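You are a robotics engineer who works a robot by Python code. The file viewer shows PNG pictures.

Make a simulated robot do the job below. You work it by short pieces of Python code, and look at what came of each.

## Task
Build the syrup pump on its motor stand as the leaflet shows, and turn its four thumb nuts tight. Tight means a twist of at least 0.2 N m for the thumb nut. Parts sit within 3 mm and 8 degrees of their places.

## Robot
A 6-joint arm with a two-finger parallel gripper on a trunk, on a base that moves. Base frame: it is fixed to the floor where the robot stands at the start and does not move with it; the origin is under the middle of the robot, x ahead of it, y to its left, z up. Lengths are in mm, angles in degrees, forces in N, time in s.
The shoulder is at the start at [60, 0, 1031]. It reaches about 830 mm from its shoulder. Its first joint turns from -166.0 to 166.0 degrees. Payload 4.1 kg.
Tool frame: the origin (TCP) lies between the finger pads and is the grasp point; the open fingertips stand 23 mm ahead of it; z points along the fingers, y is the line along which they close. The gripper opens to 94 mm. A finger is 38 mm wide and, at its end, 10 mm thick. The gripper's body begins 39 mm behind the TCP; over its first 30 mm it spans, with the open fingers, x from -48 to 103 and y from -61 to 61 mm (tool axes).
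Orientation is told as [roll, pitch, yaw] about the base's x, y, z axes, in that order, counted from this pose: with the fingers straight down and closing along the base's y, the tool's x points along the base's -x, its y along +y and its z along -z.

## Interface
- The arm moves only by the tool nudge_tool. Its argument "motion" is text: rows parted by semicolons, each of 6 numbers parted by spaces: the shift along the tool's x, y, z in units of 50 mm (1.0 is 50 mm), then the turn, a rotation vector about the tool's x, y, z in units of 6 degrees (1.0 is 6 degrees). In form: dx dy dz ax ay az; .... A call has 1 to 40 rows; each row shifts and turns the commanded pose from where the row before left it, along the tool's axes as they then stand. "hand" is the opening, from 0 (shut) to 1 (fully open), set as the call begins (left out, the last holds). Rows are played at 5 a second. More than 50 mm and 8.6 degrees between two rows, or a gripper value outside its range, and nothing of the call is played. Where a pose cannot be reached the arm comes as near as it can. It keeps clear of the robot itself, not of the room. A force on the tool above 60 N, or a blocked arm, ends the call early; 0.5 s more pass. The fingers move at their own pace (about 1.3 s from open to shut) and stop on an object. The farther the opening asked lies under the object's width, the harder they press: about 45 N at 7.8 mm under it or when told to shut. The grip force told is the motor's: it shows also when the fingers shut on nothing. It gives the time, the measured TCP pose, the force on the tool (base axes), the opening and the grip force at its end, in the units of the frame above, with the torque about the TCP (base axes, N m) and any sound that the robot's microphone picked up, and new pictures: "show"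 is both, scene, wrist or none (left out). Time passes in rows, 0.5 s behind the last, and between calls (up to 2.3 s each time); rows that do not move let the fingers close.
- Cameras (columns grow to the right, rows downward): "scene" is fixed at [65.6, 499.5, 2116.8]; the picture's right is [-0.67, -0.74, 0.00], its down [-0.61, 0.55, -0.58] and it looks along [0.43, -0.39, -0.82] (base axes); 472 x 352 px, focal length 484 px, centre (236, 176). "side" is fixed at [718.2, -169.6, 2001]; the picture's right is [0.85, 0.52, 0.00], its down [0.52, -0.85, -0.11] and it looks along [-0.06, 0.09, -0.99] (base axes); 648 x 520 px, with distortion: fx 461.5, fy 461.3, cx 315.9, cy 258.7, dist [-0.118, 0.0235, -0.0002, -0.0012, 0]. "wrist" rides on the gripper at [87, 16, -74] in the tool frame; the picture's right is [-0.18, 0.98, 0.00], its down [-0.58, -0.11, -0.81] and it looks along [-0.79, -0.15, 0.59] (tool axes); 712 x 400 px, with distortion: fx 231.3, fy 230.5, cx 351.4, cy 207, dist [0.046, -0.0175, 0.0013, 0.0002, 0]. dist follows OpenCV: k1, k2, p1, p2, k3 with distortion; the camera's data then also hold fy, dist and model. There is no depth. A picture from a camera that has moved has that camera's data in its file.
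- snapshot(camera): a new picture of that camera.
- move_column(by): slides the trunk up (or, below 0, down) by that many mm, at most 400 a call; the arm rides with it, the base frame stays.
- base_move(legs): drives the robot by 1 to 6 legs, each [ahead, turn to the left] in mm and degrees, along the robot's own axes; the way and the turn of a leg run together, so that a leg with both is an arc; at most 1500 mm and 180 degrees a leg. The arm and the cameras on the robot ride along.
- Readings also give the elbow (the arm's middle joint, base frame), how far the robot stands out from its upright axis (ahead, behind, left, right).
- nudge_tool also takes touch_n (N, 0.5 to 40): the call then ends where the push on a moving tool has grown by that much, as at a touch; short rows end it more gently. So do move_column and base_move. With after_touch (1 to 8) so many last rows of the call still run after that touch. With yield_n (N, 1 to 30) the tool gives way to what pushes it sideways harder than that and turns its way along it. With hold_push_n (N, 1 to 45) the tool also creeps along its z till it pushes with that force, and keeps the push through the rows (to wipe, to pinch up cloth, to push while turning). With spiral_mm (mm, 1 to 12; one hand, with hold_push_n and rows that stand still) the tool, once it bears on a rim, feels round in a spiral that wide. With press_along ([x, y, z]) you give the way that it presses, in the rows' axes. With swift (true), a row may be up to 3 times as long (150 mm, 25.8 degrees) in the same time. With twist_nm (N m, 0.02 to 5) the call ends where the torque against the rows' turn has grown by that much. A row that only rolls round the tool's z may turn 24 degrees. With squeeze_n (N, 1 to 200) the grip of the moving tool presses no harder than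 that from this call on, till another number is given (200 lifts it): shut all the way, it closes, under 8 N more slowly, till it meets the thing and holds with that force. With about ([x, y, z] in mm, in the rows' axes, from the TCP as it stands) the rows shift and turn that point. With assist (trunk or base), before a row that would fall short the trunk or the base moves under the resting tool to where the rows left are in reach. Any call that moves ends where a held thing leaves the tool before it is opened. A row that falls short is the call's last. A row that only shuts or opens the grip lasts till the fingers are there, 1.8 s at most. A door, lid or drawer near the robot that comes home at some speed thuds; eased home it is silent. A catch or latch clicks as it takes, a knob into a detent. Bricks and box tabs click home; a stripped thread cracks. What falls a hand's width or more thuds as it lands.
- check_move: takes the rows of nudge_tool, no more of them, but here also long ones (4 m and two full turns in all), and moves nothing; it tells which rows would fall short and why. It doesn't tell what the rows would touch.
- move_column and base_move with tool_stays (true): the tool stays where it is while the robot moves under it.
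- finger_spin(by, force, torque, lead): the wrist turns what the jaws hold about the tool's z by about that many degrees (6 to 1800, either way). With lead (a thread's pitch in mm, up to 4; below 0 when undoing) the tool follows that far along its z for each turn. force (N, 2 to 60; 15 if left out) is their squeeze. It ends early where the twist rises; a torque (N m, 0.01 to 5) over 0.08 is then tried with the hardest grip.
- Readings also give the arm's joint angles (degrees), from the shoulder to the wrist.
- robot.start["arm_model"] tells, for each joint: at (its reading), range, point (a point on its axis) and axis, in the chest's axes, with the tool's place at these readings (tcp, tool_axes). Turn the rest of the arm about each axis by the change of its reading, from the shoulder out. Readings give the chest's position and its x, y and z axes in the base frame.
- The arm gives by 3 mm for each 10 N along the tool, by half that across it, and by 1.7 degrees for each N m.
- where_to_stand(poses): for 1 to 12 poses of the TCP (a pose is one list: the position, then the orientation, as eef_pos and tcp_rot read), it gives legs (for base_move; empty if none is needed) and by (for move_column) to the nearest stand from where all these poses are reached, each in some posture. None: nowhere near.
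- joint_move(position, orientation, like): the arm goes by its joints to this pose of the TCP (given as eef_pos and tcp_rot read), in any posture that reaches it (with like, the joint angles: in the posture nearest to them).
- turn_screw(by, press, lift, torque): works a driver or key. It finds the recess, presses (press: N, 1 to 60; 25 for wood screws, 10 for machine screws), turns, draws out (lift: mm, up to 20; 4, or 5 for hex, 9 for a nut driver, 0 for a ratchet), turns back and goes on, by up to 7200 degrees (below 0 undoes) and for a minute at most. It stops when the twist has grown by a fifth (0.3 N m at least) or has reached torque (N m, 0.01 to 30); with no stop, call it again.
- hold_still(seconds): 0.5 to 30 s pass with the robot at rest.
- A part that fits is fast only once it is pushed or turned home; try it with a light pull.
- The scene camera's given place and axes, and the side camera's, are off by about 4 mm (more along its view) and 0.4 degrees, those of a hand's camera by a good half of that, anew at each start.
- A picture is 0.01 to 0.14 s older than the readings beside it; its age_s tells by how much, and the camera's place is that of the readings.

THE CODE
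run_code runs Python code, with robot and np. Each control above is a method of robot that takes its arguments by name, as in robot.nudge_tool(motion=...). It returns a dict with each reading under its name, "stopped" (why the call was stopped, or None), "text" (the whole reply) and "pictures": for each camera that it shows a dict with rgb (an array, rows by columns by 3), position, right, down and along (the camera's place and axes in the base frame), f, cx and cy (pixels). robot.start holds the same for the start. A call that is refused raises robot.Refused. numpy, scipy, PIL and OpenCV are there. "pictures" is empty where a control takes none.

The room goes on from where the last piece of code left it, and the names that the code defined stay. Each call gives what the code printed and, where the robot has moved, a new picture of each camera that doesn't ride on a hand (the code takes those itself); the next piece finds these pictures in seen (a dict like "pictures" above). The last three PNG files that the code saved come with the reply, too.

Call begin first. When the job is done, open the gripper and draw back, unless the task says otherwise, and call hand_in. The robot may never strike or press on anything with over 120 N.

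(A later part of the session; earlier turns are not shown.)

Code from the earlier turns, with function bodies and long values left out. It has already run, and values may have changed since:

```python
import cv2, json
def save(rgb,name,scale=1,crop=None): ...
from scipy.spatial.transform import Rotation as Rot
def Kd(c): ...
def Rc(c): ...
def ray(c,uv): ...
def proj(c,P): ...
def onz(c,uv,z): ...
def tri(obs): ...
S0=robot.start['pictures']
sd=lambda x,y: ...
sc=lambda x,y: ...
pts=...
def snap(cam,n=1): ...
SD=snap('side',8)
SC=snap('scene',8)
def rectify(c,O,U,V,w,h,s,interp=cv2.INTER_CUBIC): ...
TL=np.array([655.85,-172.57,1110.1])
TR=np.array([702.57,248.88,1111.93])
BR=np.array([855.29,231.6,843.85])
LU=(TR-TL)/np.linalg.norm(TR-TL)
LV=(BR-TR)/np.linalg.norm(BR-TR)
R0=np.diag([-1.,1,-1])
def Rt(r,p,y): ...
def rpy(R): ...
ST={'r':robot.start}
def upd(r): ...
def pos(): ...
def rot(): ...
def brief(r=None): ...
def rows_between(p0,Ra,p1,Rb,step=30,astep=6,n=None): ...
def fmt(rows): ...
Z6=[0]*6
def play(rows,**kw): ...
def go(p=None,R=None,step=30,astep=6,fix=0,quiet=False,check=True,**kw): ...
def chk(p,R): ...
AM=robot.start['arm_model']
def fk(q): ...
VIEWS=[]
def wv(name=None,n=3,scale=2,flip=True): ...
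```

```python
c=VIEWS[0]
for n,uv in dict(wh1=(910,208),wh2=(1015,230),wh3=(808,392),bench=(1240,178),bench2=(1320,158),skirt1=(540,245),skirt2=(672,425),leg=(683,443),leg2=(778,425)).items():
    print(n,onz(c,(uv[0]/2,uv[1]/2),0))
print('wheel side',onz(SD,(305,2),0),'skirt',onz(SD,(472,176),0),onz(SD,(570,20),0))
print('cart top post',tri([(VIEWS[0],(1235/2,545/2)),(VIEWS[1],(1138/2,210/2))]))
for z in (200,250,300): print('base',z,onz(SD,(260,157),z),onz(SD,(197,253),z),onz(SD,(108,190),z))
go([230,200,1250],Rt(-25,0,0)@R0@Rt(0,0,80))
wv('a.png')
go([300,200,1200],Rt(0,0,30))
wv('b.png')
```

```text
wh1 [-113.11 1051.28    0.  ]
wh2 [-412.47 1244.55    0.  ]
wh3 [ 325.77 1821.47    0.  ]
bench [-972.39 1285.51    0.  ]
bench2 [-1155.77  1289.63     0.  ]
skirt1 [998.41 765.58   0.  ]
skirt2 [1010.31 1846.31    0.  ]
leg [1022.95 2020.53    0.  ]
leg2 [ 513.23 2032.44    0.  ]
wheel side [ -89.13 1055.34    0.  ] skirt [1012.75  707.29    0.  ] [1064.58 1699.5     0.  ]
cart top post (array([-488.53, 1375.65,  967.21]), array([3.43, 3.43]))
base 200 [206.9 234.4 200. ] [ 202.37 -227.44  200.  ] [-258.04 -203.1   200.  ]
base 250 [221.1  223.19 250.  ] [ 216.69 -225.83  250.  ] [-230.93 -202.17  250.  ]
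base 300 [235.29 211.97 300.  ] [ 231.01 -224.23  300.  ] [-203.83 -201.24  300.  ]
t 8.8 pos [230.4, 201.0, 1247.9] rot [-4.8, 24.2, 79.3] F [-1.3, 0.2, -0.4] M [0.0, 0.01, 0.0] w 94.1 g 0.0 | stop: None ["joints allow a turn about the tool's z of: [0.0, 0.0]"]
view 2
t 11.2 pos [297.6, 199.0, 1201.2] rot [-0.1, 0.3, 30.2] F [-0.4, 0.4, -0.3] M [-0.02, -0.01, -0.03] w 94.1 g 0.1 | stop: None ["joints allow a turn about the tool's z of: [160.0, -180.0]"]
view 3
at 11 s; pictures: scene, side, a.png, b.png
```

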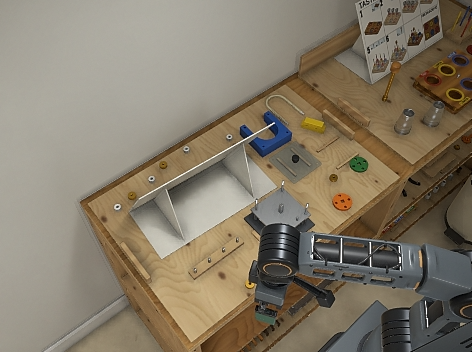

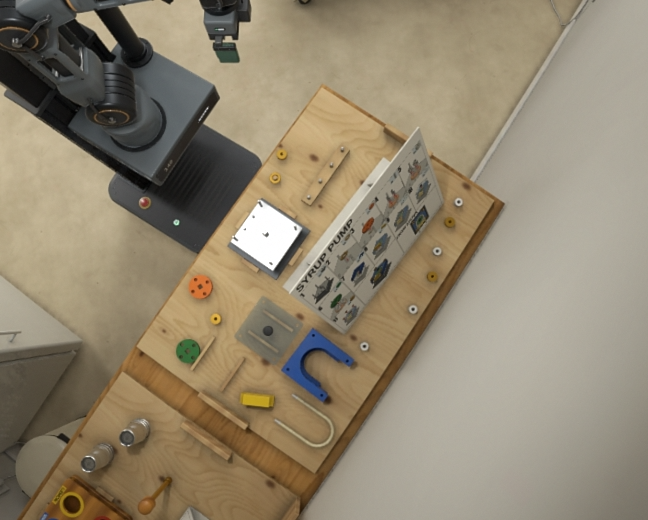

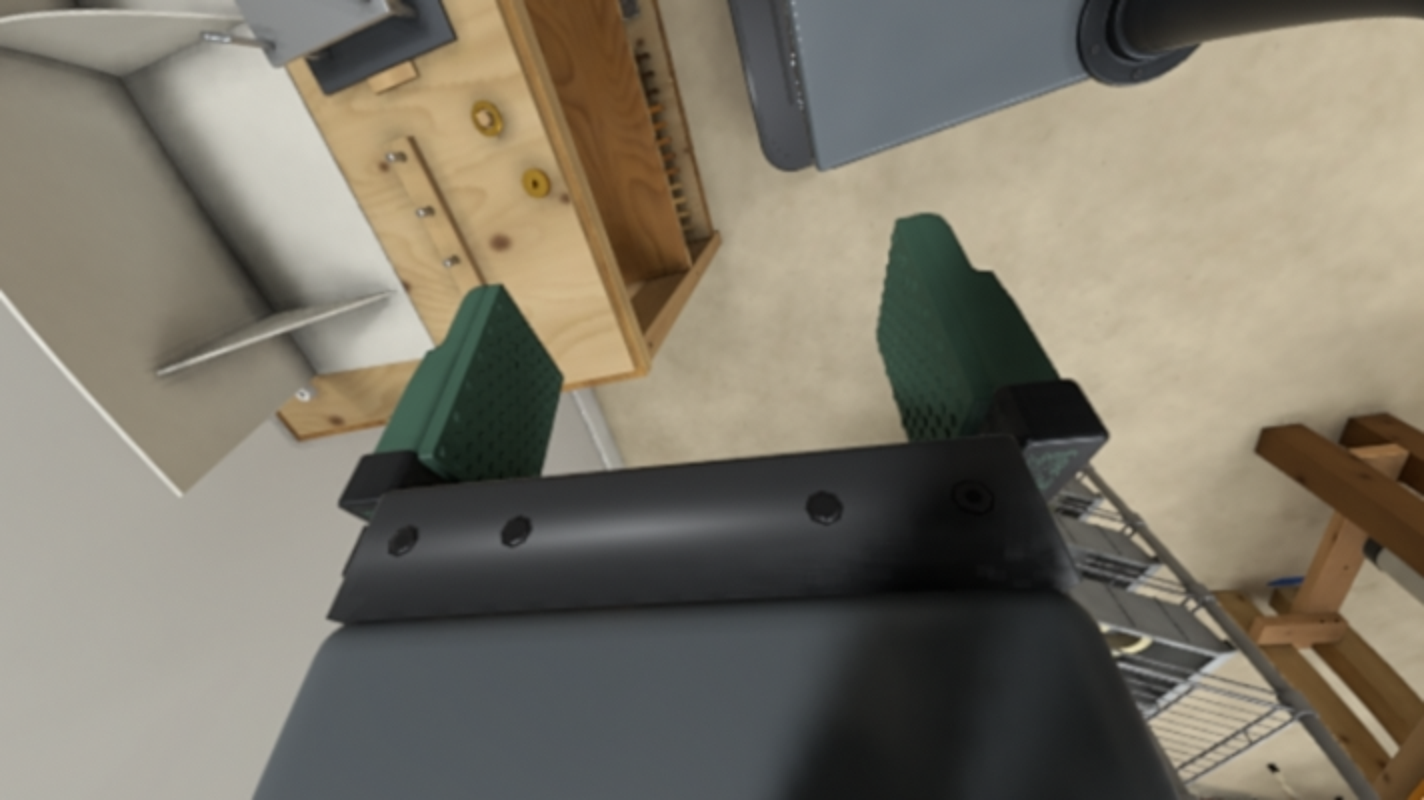

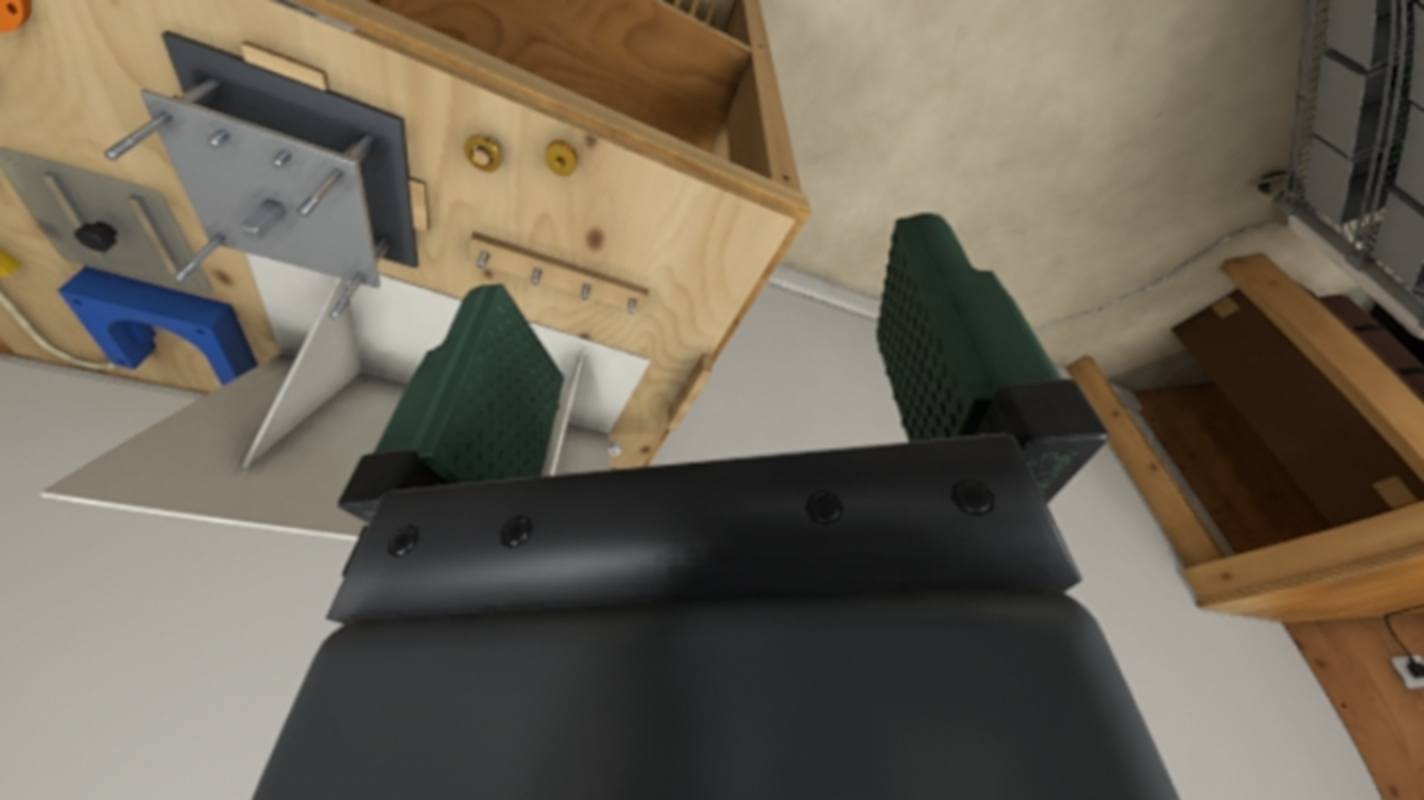

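```python
V0=len(VIEWS)
plan=[([470,150,1030],(0,0,30)),([480,130,990],(0,0,-40)),([480,100,1010],(0,0,90)),([480,0,1050],(0,0,60)),
([500,-84,1040],(0,0,0)),([500,-84,1040],(0,0,60)),([490,-84,1040],(0,0,120)),([500,-84,1040],(0,0,-60)),([490,-84,1040],(0,0,-120)),
([520,-84,1040],(0,20,0)),([450,-84,1040],(0,-15,0))]
for p,o in plan:
    if np.linalg.norm(pos()[:2]-np.array(p[:2]))>150 and pos()[2]>1100: go([p[0]-50,p[1],1100],Rt(*o),quiet=True)
    r=go(p,Rt(*o),quiet=True)
    if r['stopped']: break
    upd(robot.hold_still(seconds=0.5)); wv(); print(pos(),ST['r']['tcp_rot'],ST['r']['stands out'])
def sheet(ids,name,cols=3,scale=1):
    ims=[VIEWS[i]['rgb'] for i in ids]
    while len(ims)%cols: ims.append(np.zeros_like(ims[0]))
    save(np.vstack([np.hstack(ims[i:i+cols]) for i in range(0,len(ims),cols)]),name,scale)
sheet(range(V0,V0+6),'a.png',2); sheet(range(V0+6,len(VIEWS)),'b.png',2)
```

```text
view 4
[ 469.1  151.1 1026.6] [-0.3, 0.0, 30.2] [519.0, 255.0, 272.0, 268.0]
view 5
[480.8 132.4 990.7] [0.2, 0.2, -40.0] [535.0, 255.0, 272.0, 268.0]
view 6
[ 480.8   97.4 1010.1] [0.1, 0.3, 89.6] [542.0, 255.0, 272.0, 268.0]
view 7
[ 480.1   -0.5 1051.1] [0.2, -0.1, 60.5] [543.0, 255.0, 272.0, 268.0]
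view 8
[ 499.4  -82.6 1038.5] [0.1, -0.3, -0.2] [548.0, 255.0, 272.0, 268.0]
view 9
[ 499.8  -84.8 1040.6] [-0.1, 0.6, 59.8] [563.0, 255.0, 272.0, 268.0]
view 10
[ 488.3  -82.9 1038.3] [-0.1, -0.3, 120.0] [553.0, 255.0, 272.0, 268.0]
view 11
[ 501.   -85.7 1042.4] [0.0, -0.3, -59.9] [564.0, 255.0, 272.0, 268.0]
view 12
[ 492.6  -82.2 1038.1] [-0.1, -0.1, -119.9] [576.0, 255.0, 272.0, 268.0]
view 13
[ 517.4  -86.  1042.3] [0.3, 19.8, -0.3] [631.0, 255.0, 272.0, 268.0]
view 14
[ 451.3  -83.  1038.2] [-0.3, -14.6, 0.3] [487.0, 255.0, 272.0, 268.0]
at 53 s; pictures: scene, side, a.png, b.png
```

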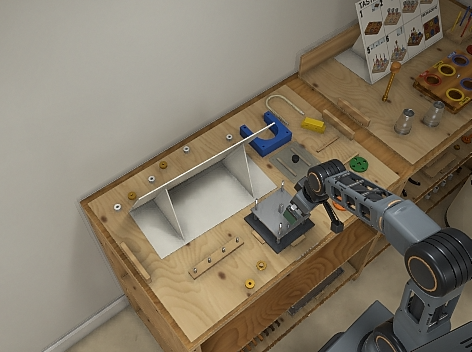

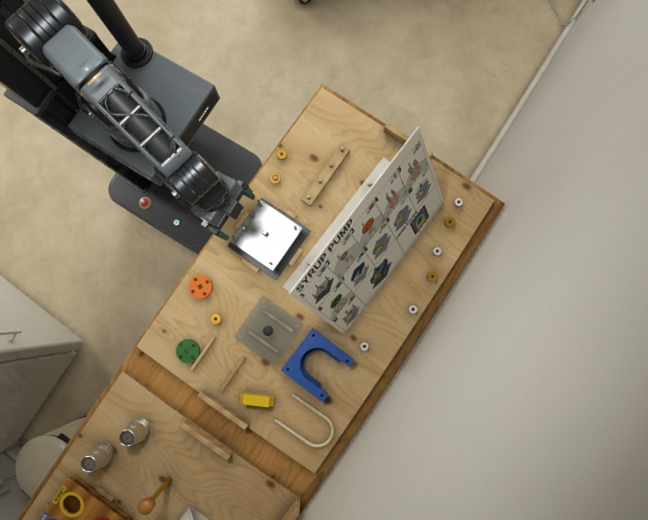

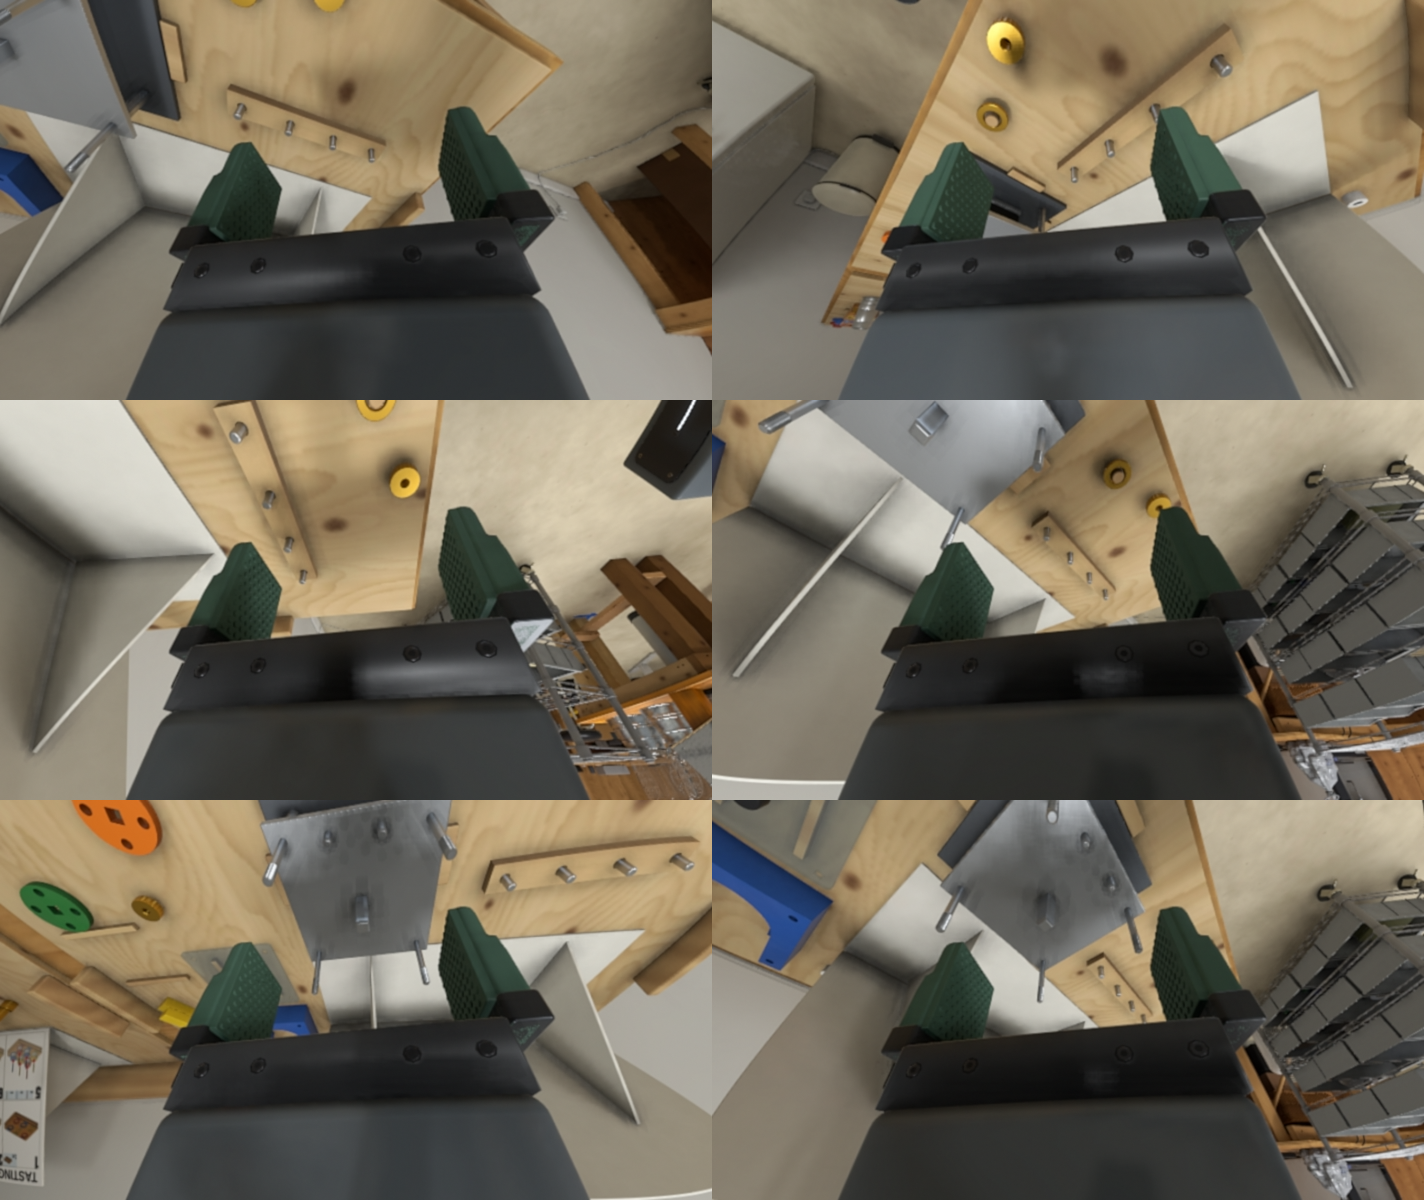

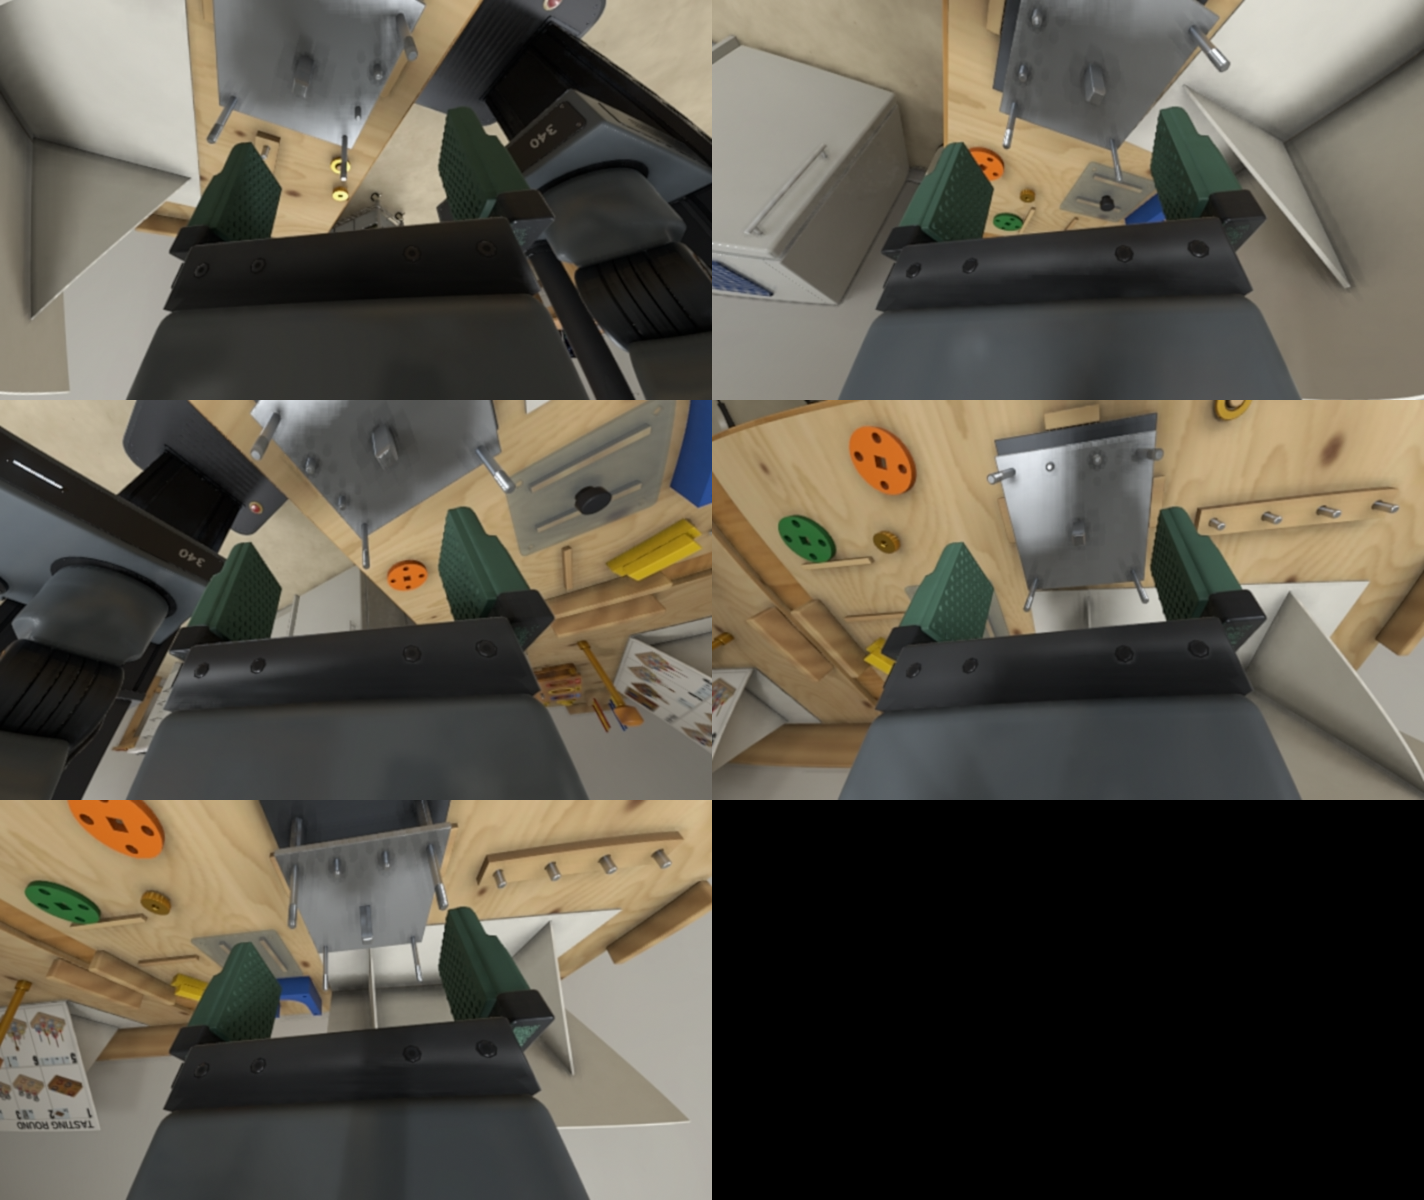

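```python
V1=len(VIEWS)
plan=[([470,-280,1040],(0,0,0)),([470,-320,970],(0,0,-20)),([480,-340,970],(0,0,60)),([480,-340,970],(0,0,130)),([480,-360,980],(0,0,-90)),([500,-350,1000],(0,0,-140)),
([600,-340,1000],(0,0,0)),([640,-360,1000],(0,0,-60)),([640,-380,1000],(0,0,40)),([690,-370,1010],(0,-10,0)),([680,-400,1000],(0,-10,-20)),([560,-360,1030],(0,15,0))]
for p,o in plan:
    t=chk(p,Rt(*o))
    if 'every row' not in t: print(p,o,t); continue
    r=go(p,Rt(*o),quiet=True)
    if r['stopped']: break
    upd(robot.hold_still(seconds=0.5)); wv(); print(pos(),ST['r']['tcp_rot'],ST['r']['joint angles'])
sheet(range(V1,V1+6),'a.png',2); sheet(range(V1+6,len(VIEWS)),'b.png',2)
```

```text
view 15
[ 469.4 -279.7 1042. ] [0.1, -0.3, 0.0] [34.4, 25.2, 0.0, 84.4, 0.3, 70.2, -34.5]
view 16
[ 471.1 -319.4  969.6] [-0.2, 0.1, -19.9] [37.9, 34.1, 0.0, 83.3, -0.1, 62.6, -18.0]
view 17
[ 481.8 -342.6  969.6] [0.2, -0.4, 60.0] [39.2, 38.0, 0.0, 76.5, 0.4, 65.7, -99.4]
view 18
[ 478.2 -337.1  971.2] [-0.1, 0.2, 129.9] [39.0, 37.1, 0.0, 78.1, 0.0, 64.6, -168.9]
[480, -360, 980] (0, 0, -90) would fall short: row 1, 2, 3, 4, 5, 6, 7, 8, 9, 10, 11, 12 (row 1: joint 6 at its end (1 is at the shoulder); short by 3.0 mm and 8.0 degrees; another posture of the arm reaches the last pose; with assist the robot looks for a place from which the rows are in reach)
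[500, -350, 1000] (0, 0, -140) would fall short: row 1, 2, 3, 4, 5, 6, 7, 8 (row 1: joint 6 at its end (1 is at the shoulder); short by 4.0 mm and 7.0 degrees; another posture of the arm reaches the last pose; with assist the robot looks for a place from which the rows are in reach)
view 19
[ 599.1 -340.   997.1] [-0.2, 0.3, 0.4] [32.1, 70.0, 0.0, 14.1, -0.4, 96.0, -32.5]
[640, -360, 1000] (0, 0, -60) would fall short: row 1, 2, 3, 4, 5, 6 (row 1: the arm is stretched; short by 9.0 mm and 10.0 degrees; no clear posture reaches the last pose from here; it does with the base 200.0 mm ahead and 0.0 to the left; with assist the robot looks for a place from which the rows are in reach)
[640, -380, 1000] (0, 0, 40) would fall short: row 1, 2, 3, 4 (row 1: the arm is stretched; short by 16.0 mm and 10.0 degrees; no clear posture reaches the last pose from here; it does with the base 200.0 mm ahead and 0.0 to the left; with assist the robot looks for a place from which the rows are in reach)
[690, -370, 1010] (0, -10, 0) would fall short: row 1, 2 (row 1: the arm is stretched; short by 50.0 mm and 5.0 degrees; no clear posture reaches the last pose from here; it does with the base 200.0 mm ahead and 0.0 to the left; with assist the robot looks for a place from which the rows are in reach)
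[680, -400, 1000] (0, -10, -20) would fall short: row 1, 2 (row 1: the arm is stretched; short by 52.0 mm and 12.0 degrees; no clear posture reaches the last pose from here; it does with the base 200.0 mm ahead and 0.0 to the left; with assist the robot looks for a place from which the rows are in reach)
[560, -360, 1030] (0, 15, 0) would fall short: row 1, 2 (row 1: the arm is stretched; short by 27.0 mm and 7.0 degrees; no clear posture reaches the last pose from here; it does with the base 100.0 mm ahead and 0.0 to the left; it does with the tool turned by [0.0, -30.0, 0.0] degrees about the base axes; with assist the robot looks for a place from which the rows are in reach)
Traceback (most recent call last):
  File "code7", line 11, in <module>
    sheet(range(V1,V1+6),'a.png',2); sheet(range(V1+6,len(VIEWS)),'b.png',2)
    ~~~~~^^^^^^^^^^^^^^^^^^^^^^^^^^
  File "code6", line 12, in sheet
    ims=[VIEWS[i]['rgb'] for i in ids]
         ~~~~~^^^
IndexError: list index out of range
at 69 s; pictures: scene, side
```

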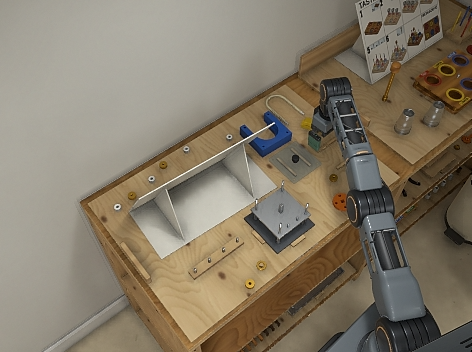

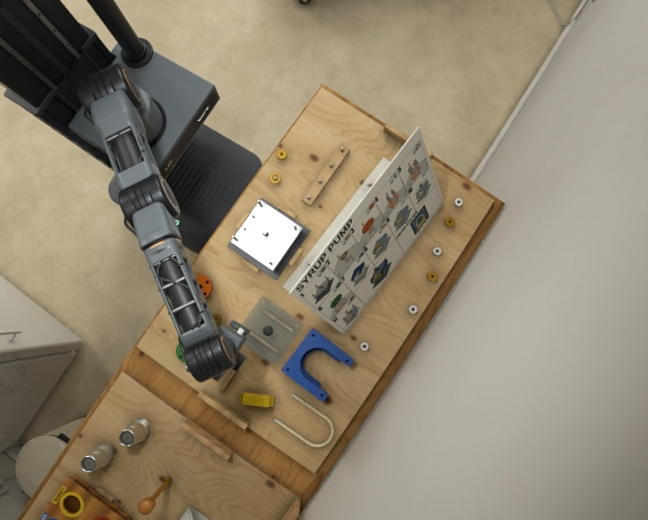

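```python
plan=[([560,-340,990],(0,0,-50)),([480,-330,980],(0,0,-100)),([480,-300,1000],(0,0,-150)),([480,-330,1020],(0,15,-70)),([500,-330,1020],(-15,0,0))]
for p,o in plan:
    t=chk(p,Rt(*o))
    if 'every row' not in t: print(p,o,t); continue
    r=go(p,Rt(*o),quiet=True)
    if r['stopped']: break
    upd(robot.hold_still(seconds=0.5)); wv(); print(pos(),ST['r']['tcp_rot'],ST['r']['joint angles'])
sheet(range(V1,V1+6),'a.png',2); sheet(range(V1+6,len(VIEWS)),'b.png',2)
for c in VIEWS[4:12]:
    print(c['tR'].T@(c['position']-c['tp']), (Rc(c)@c['tR']).ravel().round(4).tolist())
```

```text
view 20
[ 559.7 -340.9  991.2] [-0.1, -0.1, -50.1] [34.2, 51.9, 0.0, 49.0, 0.0, 78.9, 15.9]
view 21
[ 481.1 -330.2  979.8] [0.3, 0.1, -100.0] [38.2, 36.2, 0.0, 78.3, 0.3, 65.4, 61.7]
view 22
[ 481.  -299.7 1000.1] [-0.3, 0.1, -150.2] [35.6, 31.5, 0.0, 82.3, 0.3, 66.4, 114.5]
view 23
[ 480.2 -330.1 1020.1] [-0.1, 14.9, -69.8] [40.5, 42.5, 0.0, 61.6, 7.0, 89.0, 28.4]
view 24
[ 500.7 -330.3 1021.4] [-15.2, 0.0, -0.3] [32.8, 32.1, 0.0, 78.8, -14.5, 61.7, -26.5]
[ 87.68  16.16 -73.99] [-0.1848, 0.9827, -0.0015, -0.5797, -0.1104, -0.8073, -0.7935, -0.1483, 0.5901]
[ 88.46  15.14 -73.74] [-0.1843, 0.9829, 0.0017, -0.5805, -0.1074, -0.8071, -0.7931, -0.1498, 0.5903]
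[ 85.62  18.34 -74.72] [-0.1831, 0.9831, -0.0016, -0.5816, -0.1096, -0.806, -0.7926, -0.1466, 0.5918]
[ 85.21  19.3  -73.48] [-0.1816, 0.9833, 0.0004, -0.5817, -0.1071, -0.8063, -0.7929, -0.1467, 0.5914]
[ 89.46  16.22 -75.04] [-0.1833, 0.983, 0.0003, -0.5828, -0.1085, -0.8054, -0.7917, -0.1478, 0.5928]
[ 86.95  18.33 -73.53] [-0.1841, 0.9829, 0.0001, -0.5821, -0.1089, -0.8058, -0.792, -0.1484, 0.5922]
[ 85.86  16.87 -75.28] [-0.1836, 0.983, -0.0005, -0.5836, -0.1093, -0.8047, -0.791, -0.1475, 0.5938]
[ 87.76  15.03 -74.46] [-0.1815, 0.9834, -0.0005, -0.5812, -0.1078, -0.8066, -0.7933, -0.1461, 0.5911]
at 85 s; pictures: scene, side, a.png, b.png
```

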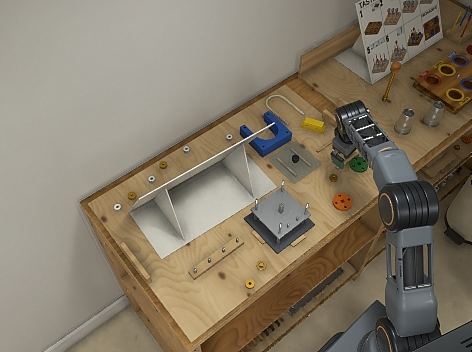

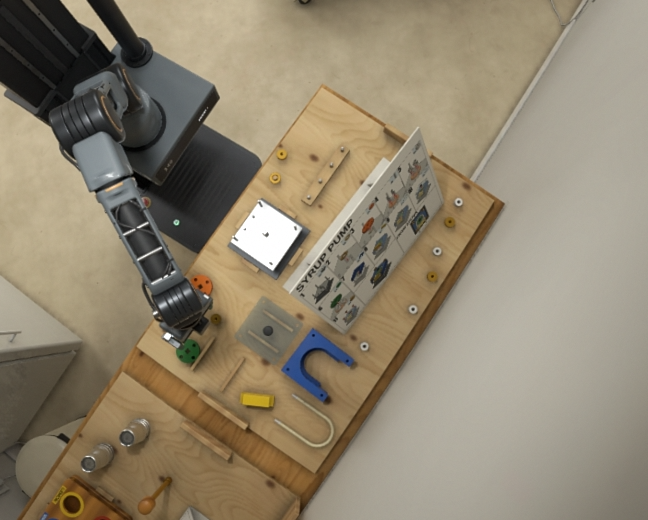

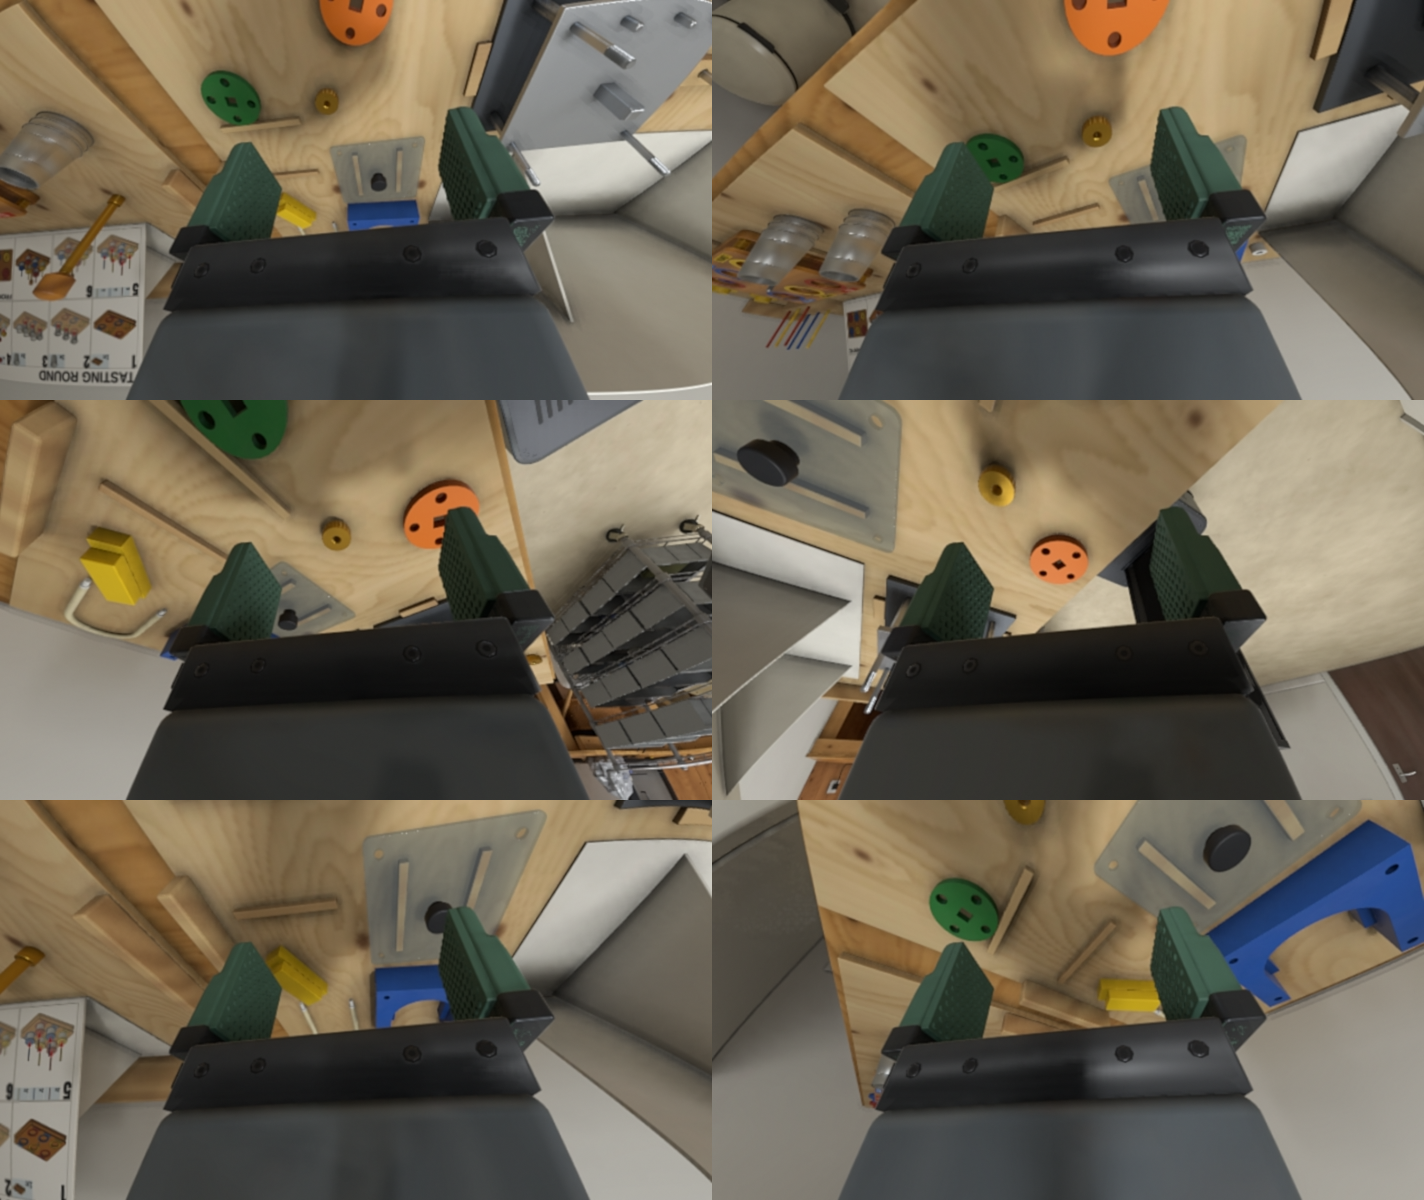

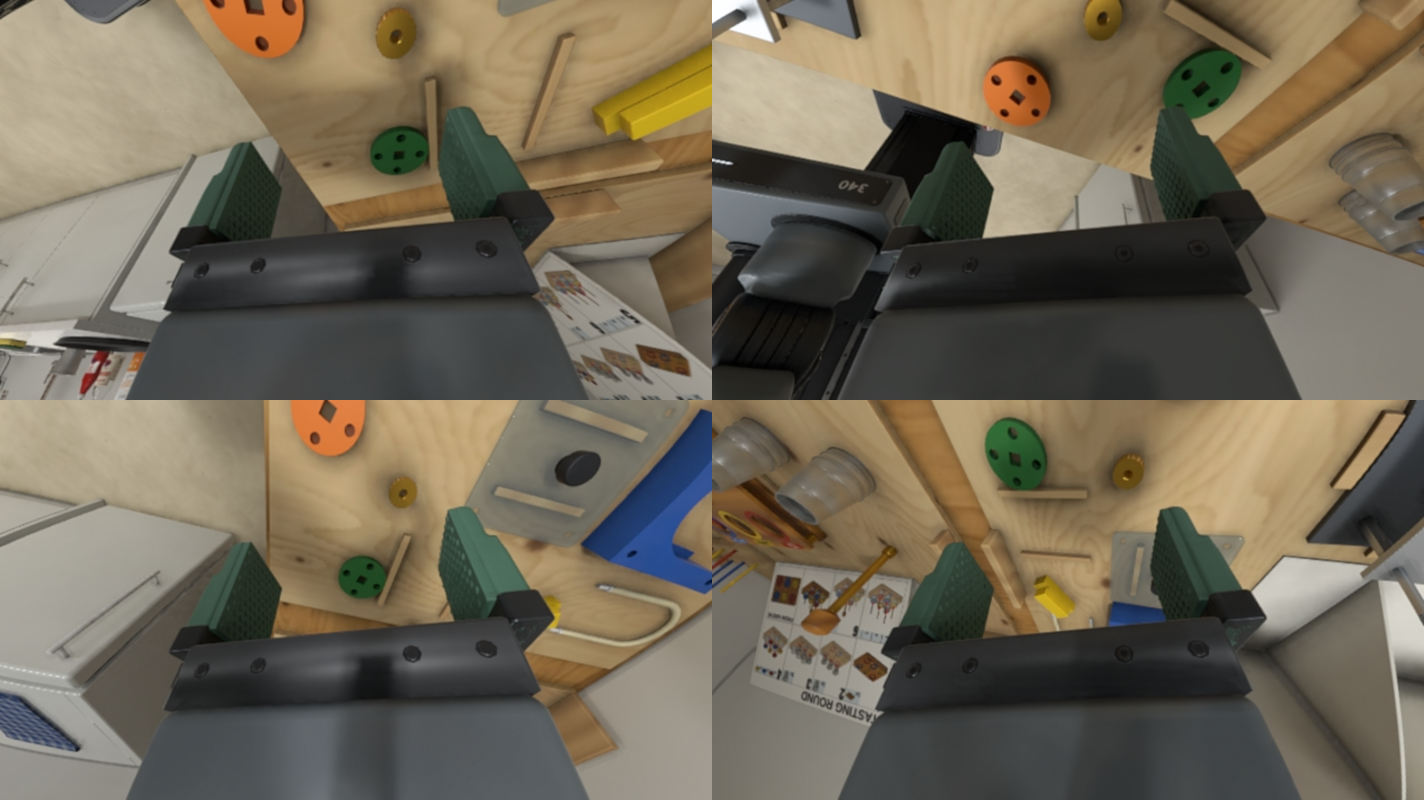

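```python
from scipy import ndimage as ndi
GM=np.ones((400,712),np.uint8)
cv2.fillPoly(GM,[np.array([(120,400),(160,305),(165,245),(185,215),(210,170),(232,137),(256,137),(288,186),(280,232),(447,215),(433,165),(442,103),(474,100),(490,128),(503,132),(535,185),(560,215),(545,250),(548,295),(595,400)])],0)
X0,Y0,XW,YW=380,-540,600,900
def planeimg(c,z,mask=GM,s=1.0):
    im=rectify(c,(X0,Y0,z),(0,1,0),(1,0,0),YW,XW,s)
    m=rectify(dict(c,rgb=mask*255),(X0,Y0,z),(0,1,0),(1,0,0),YW,XW,s,cv2.INTER_LINEAR)>250
    return im,m
ims=[planeimg(VIEWS[i],840)[0] for i in (8,13,15,17,22,23)]
save(np.vstack([np.hstack(ims[i:i+2]) for i in (0,2,4)]),'a.png',0.85)
save(rectify(SD,(X0,Y0,840),(0,1,0),(1,0,0),YW,XW,1.6),'b.png')
```

```text
at 85 s; pictures: a.png, b.png
```

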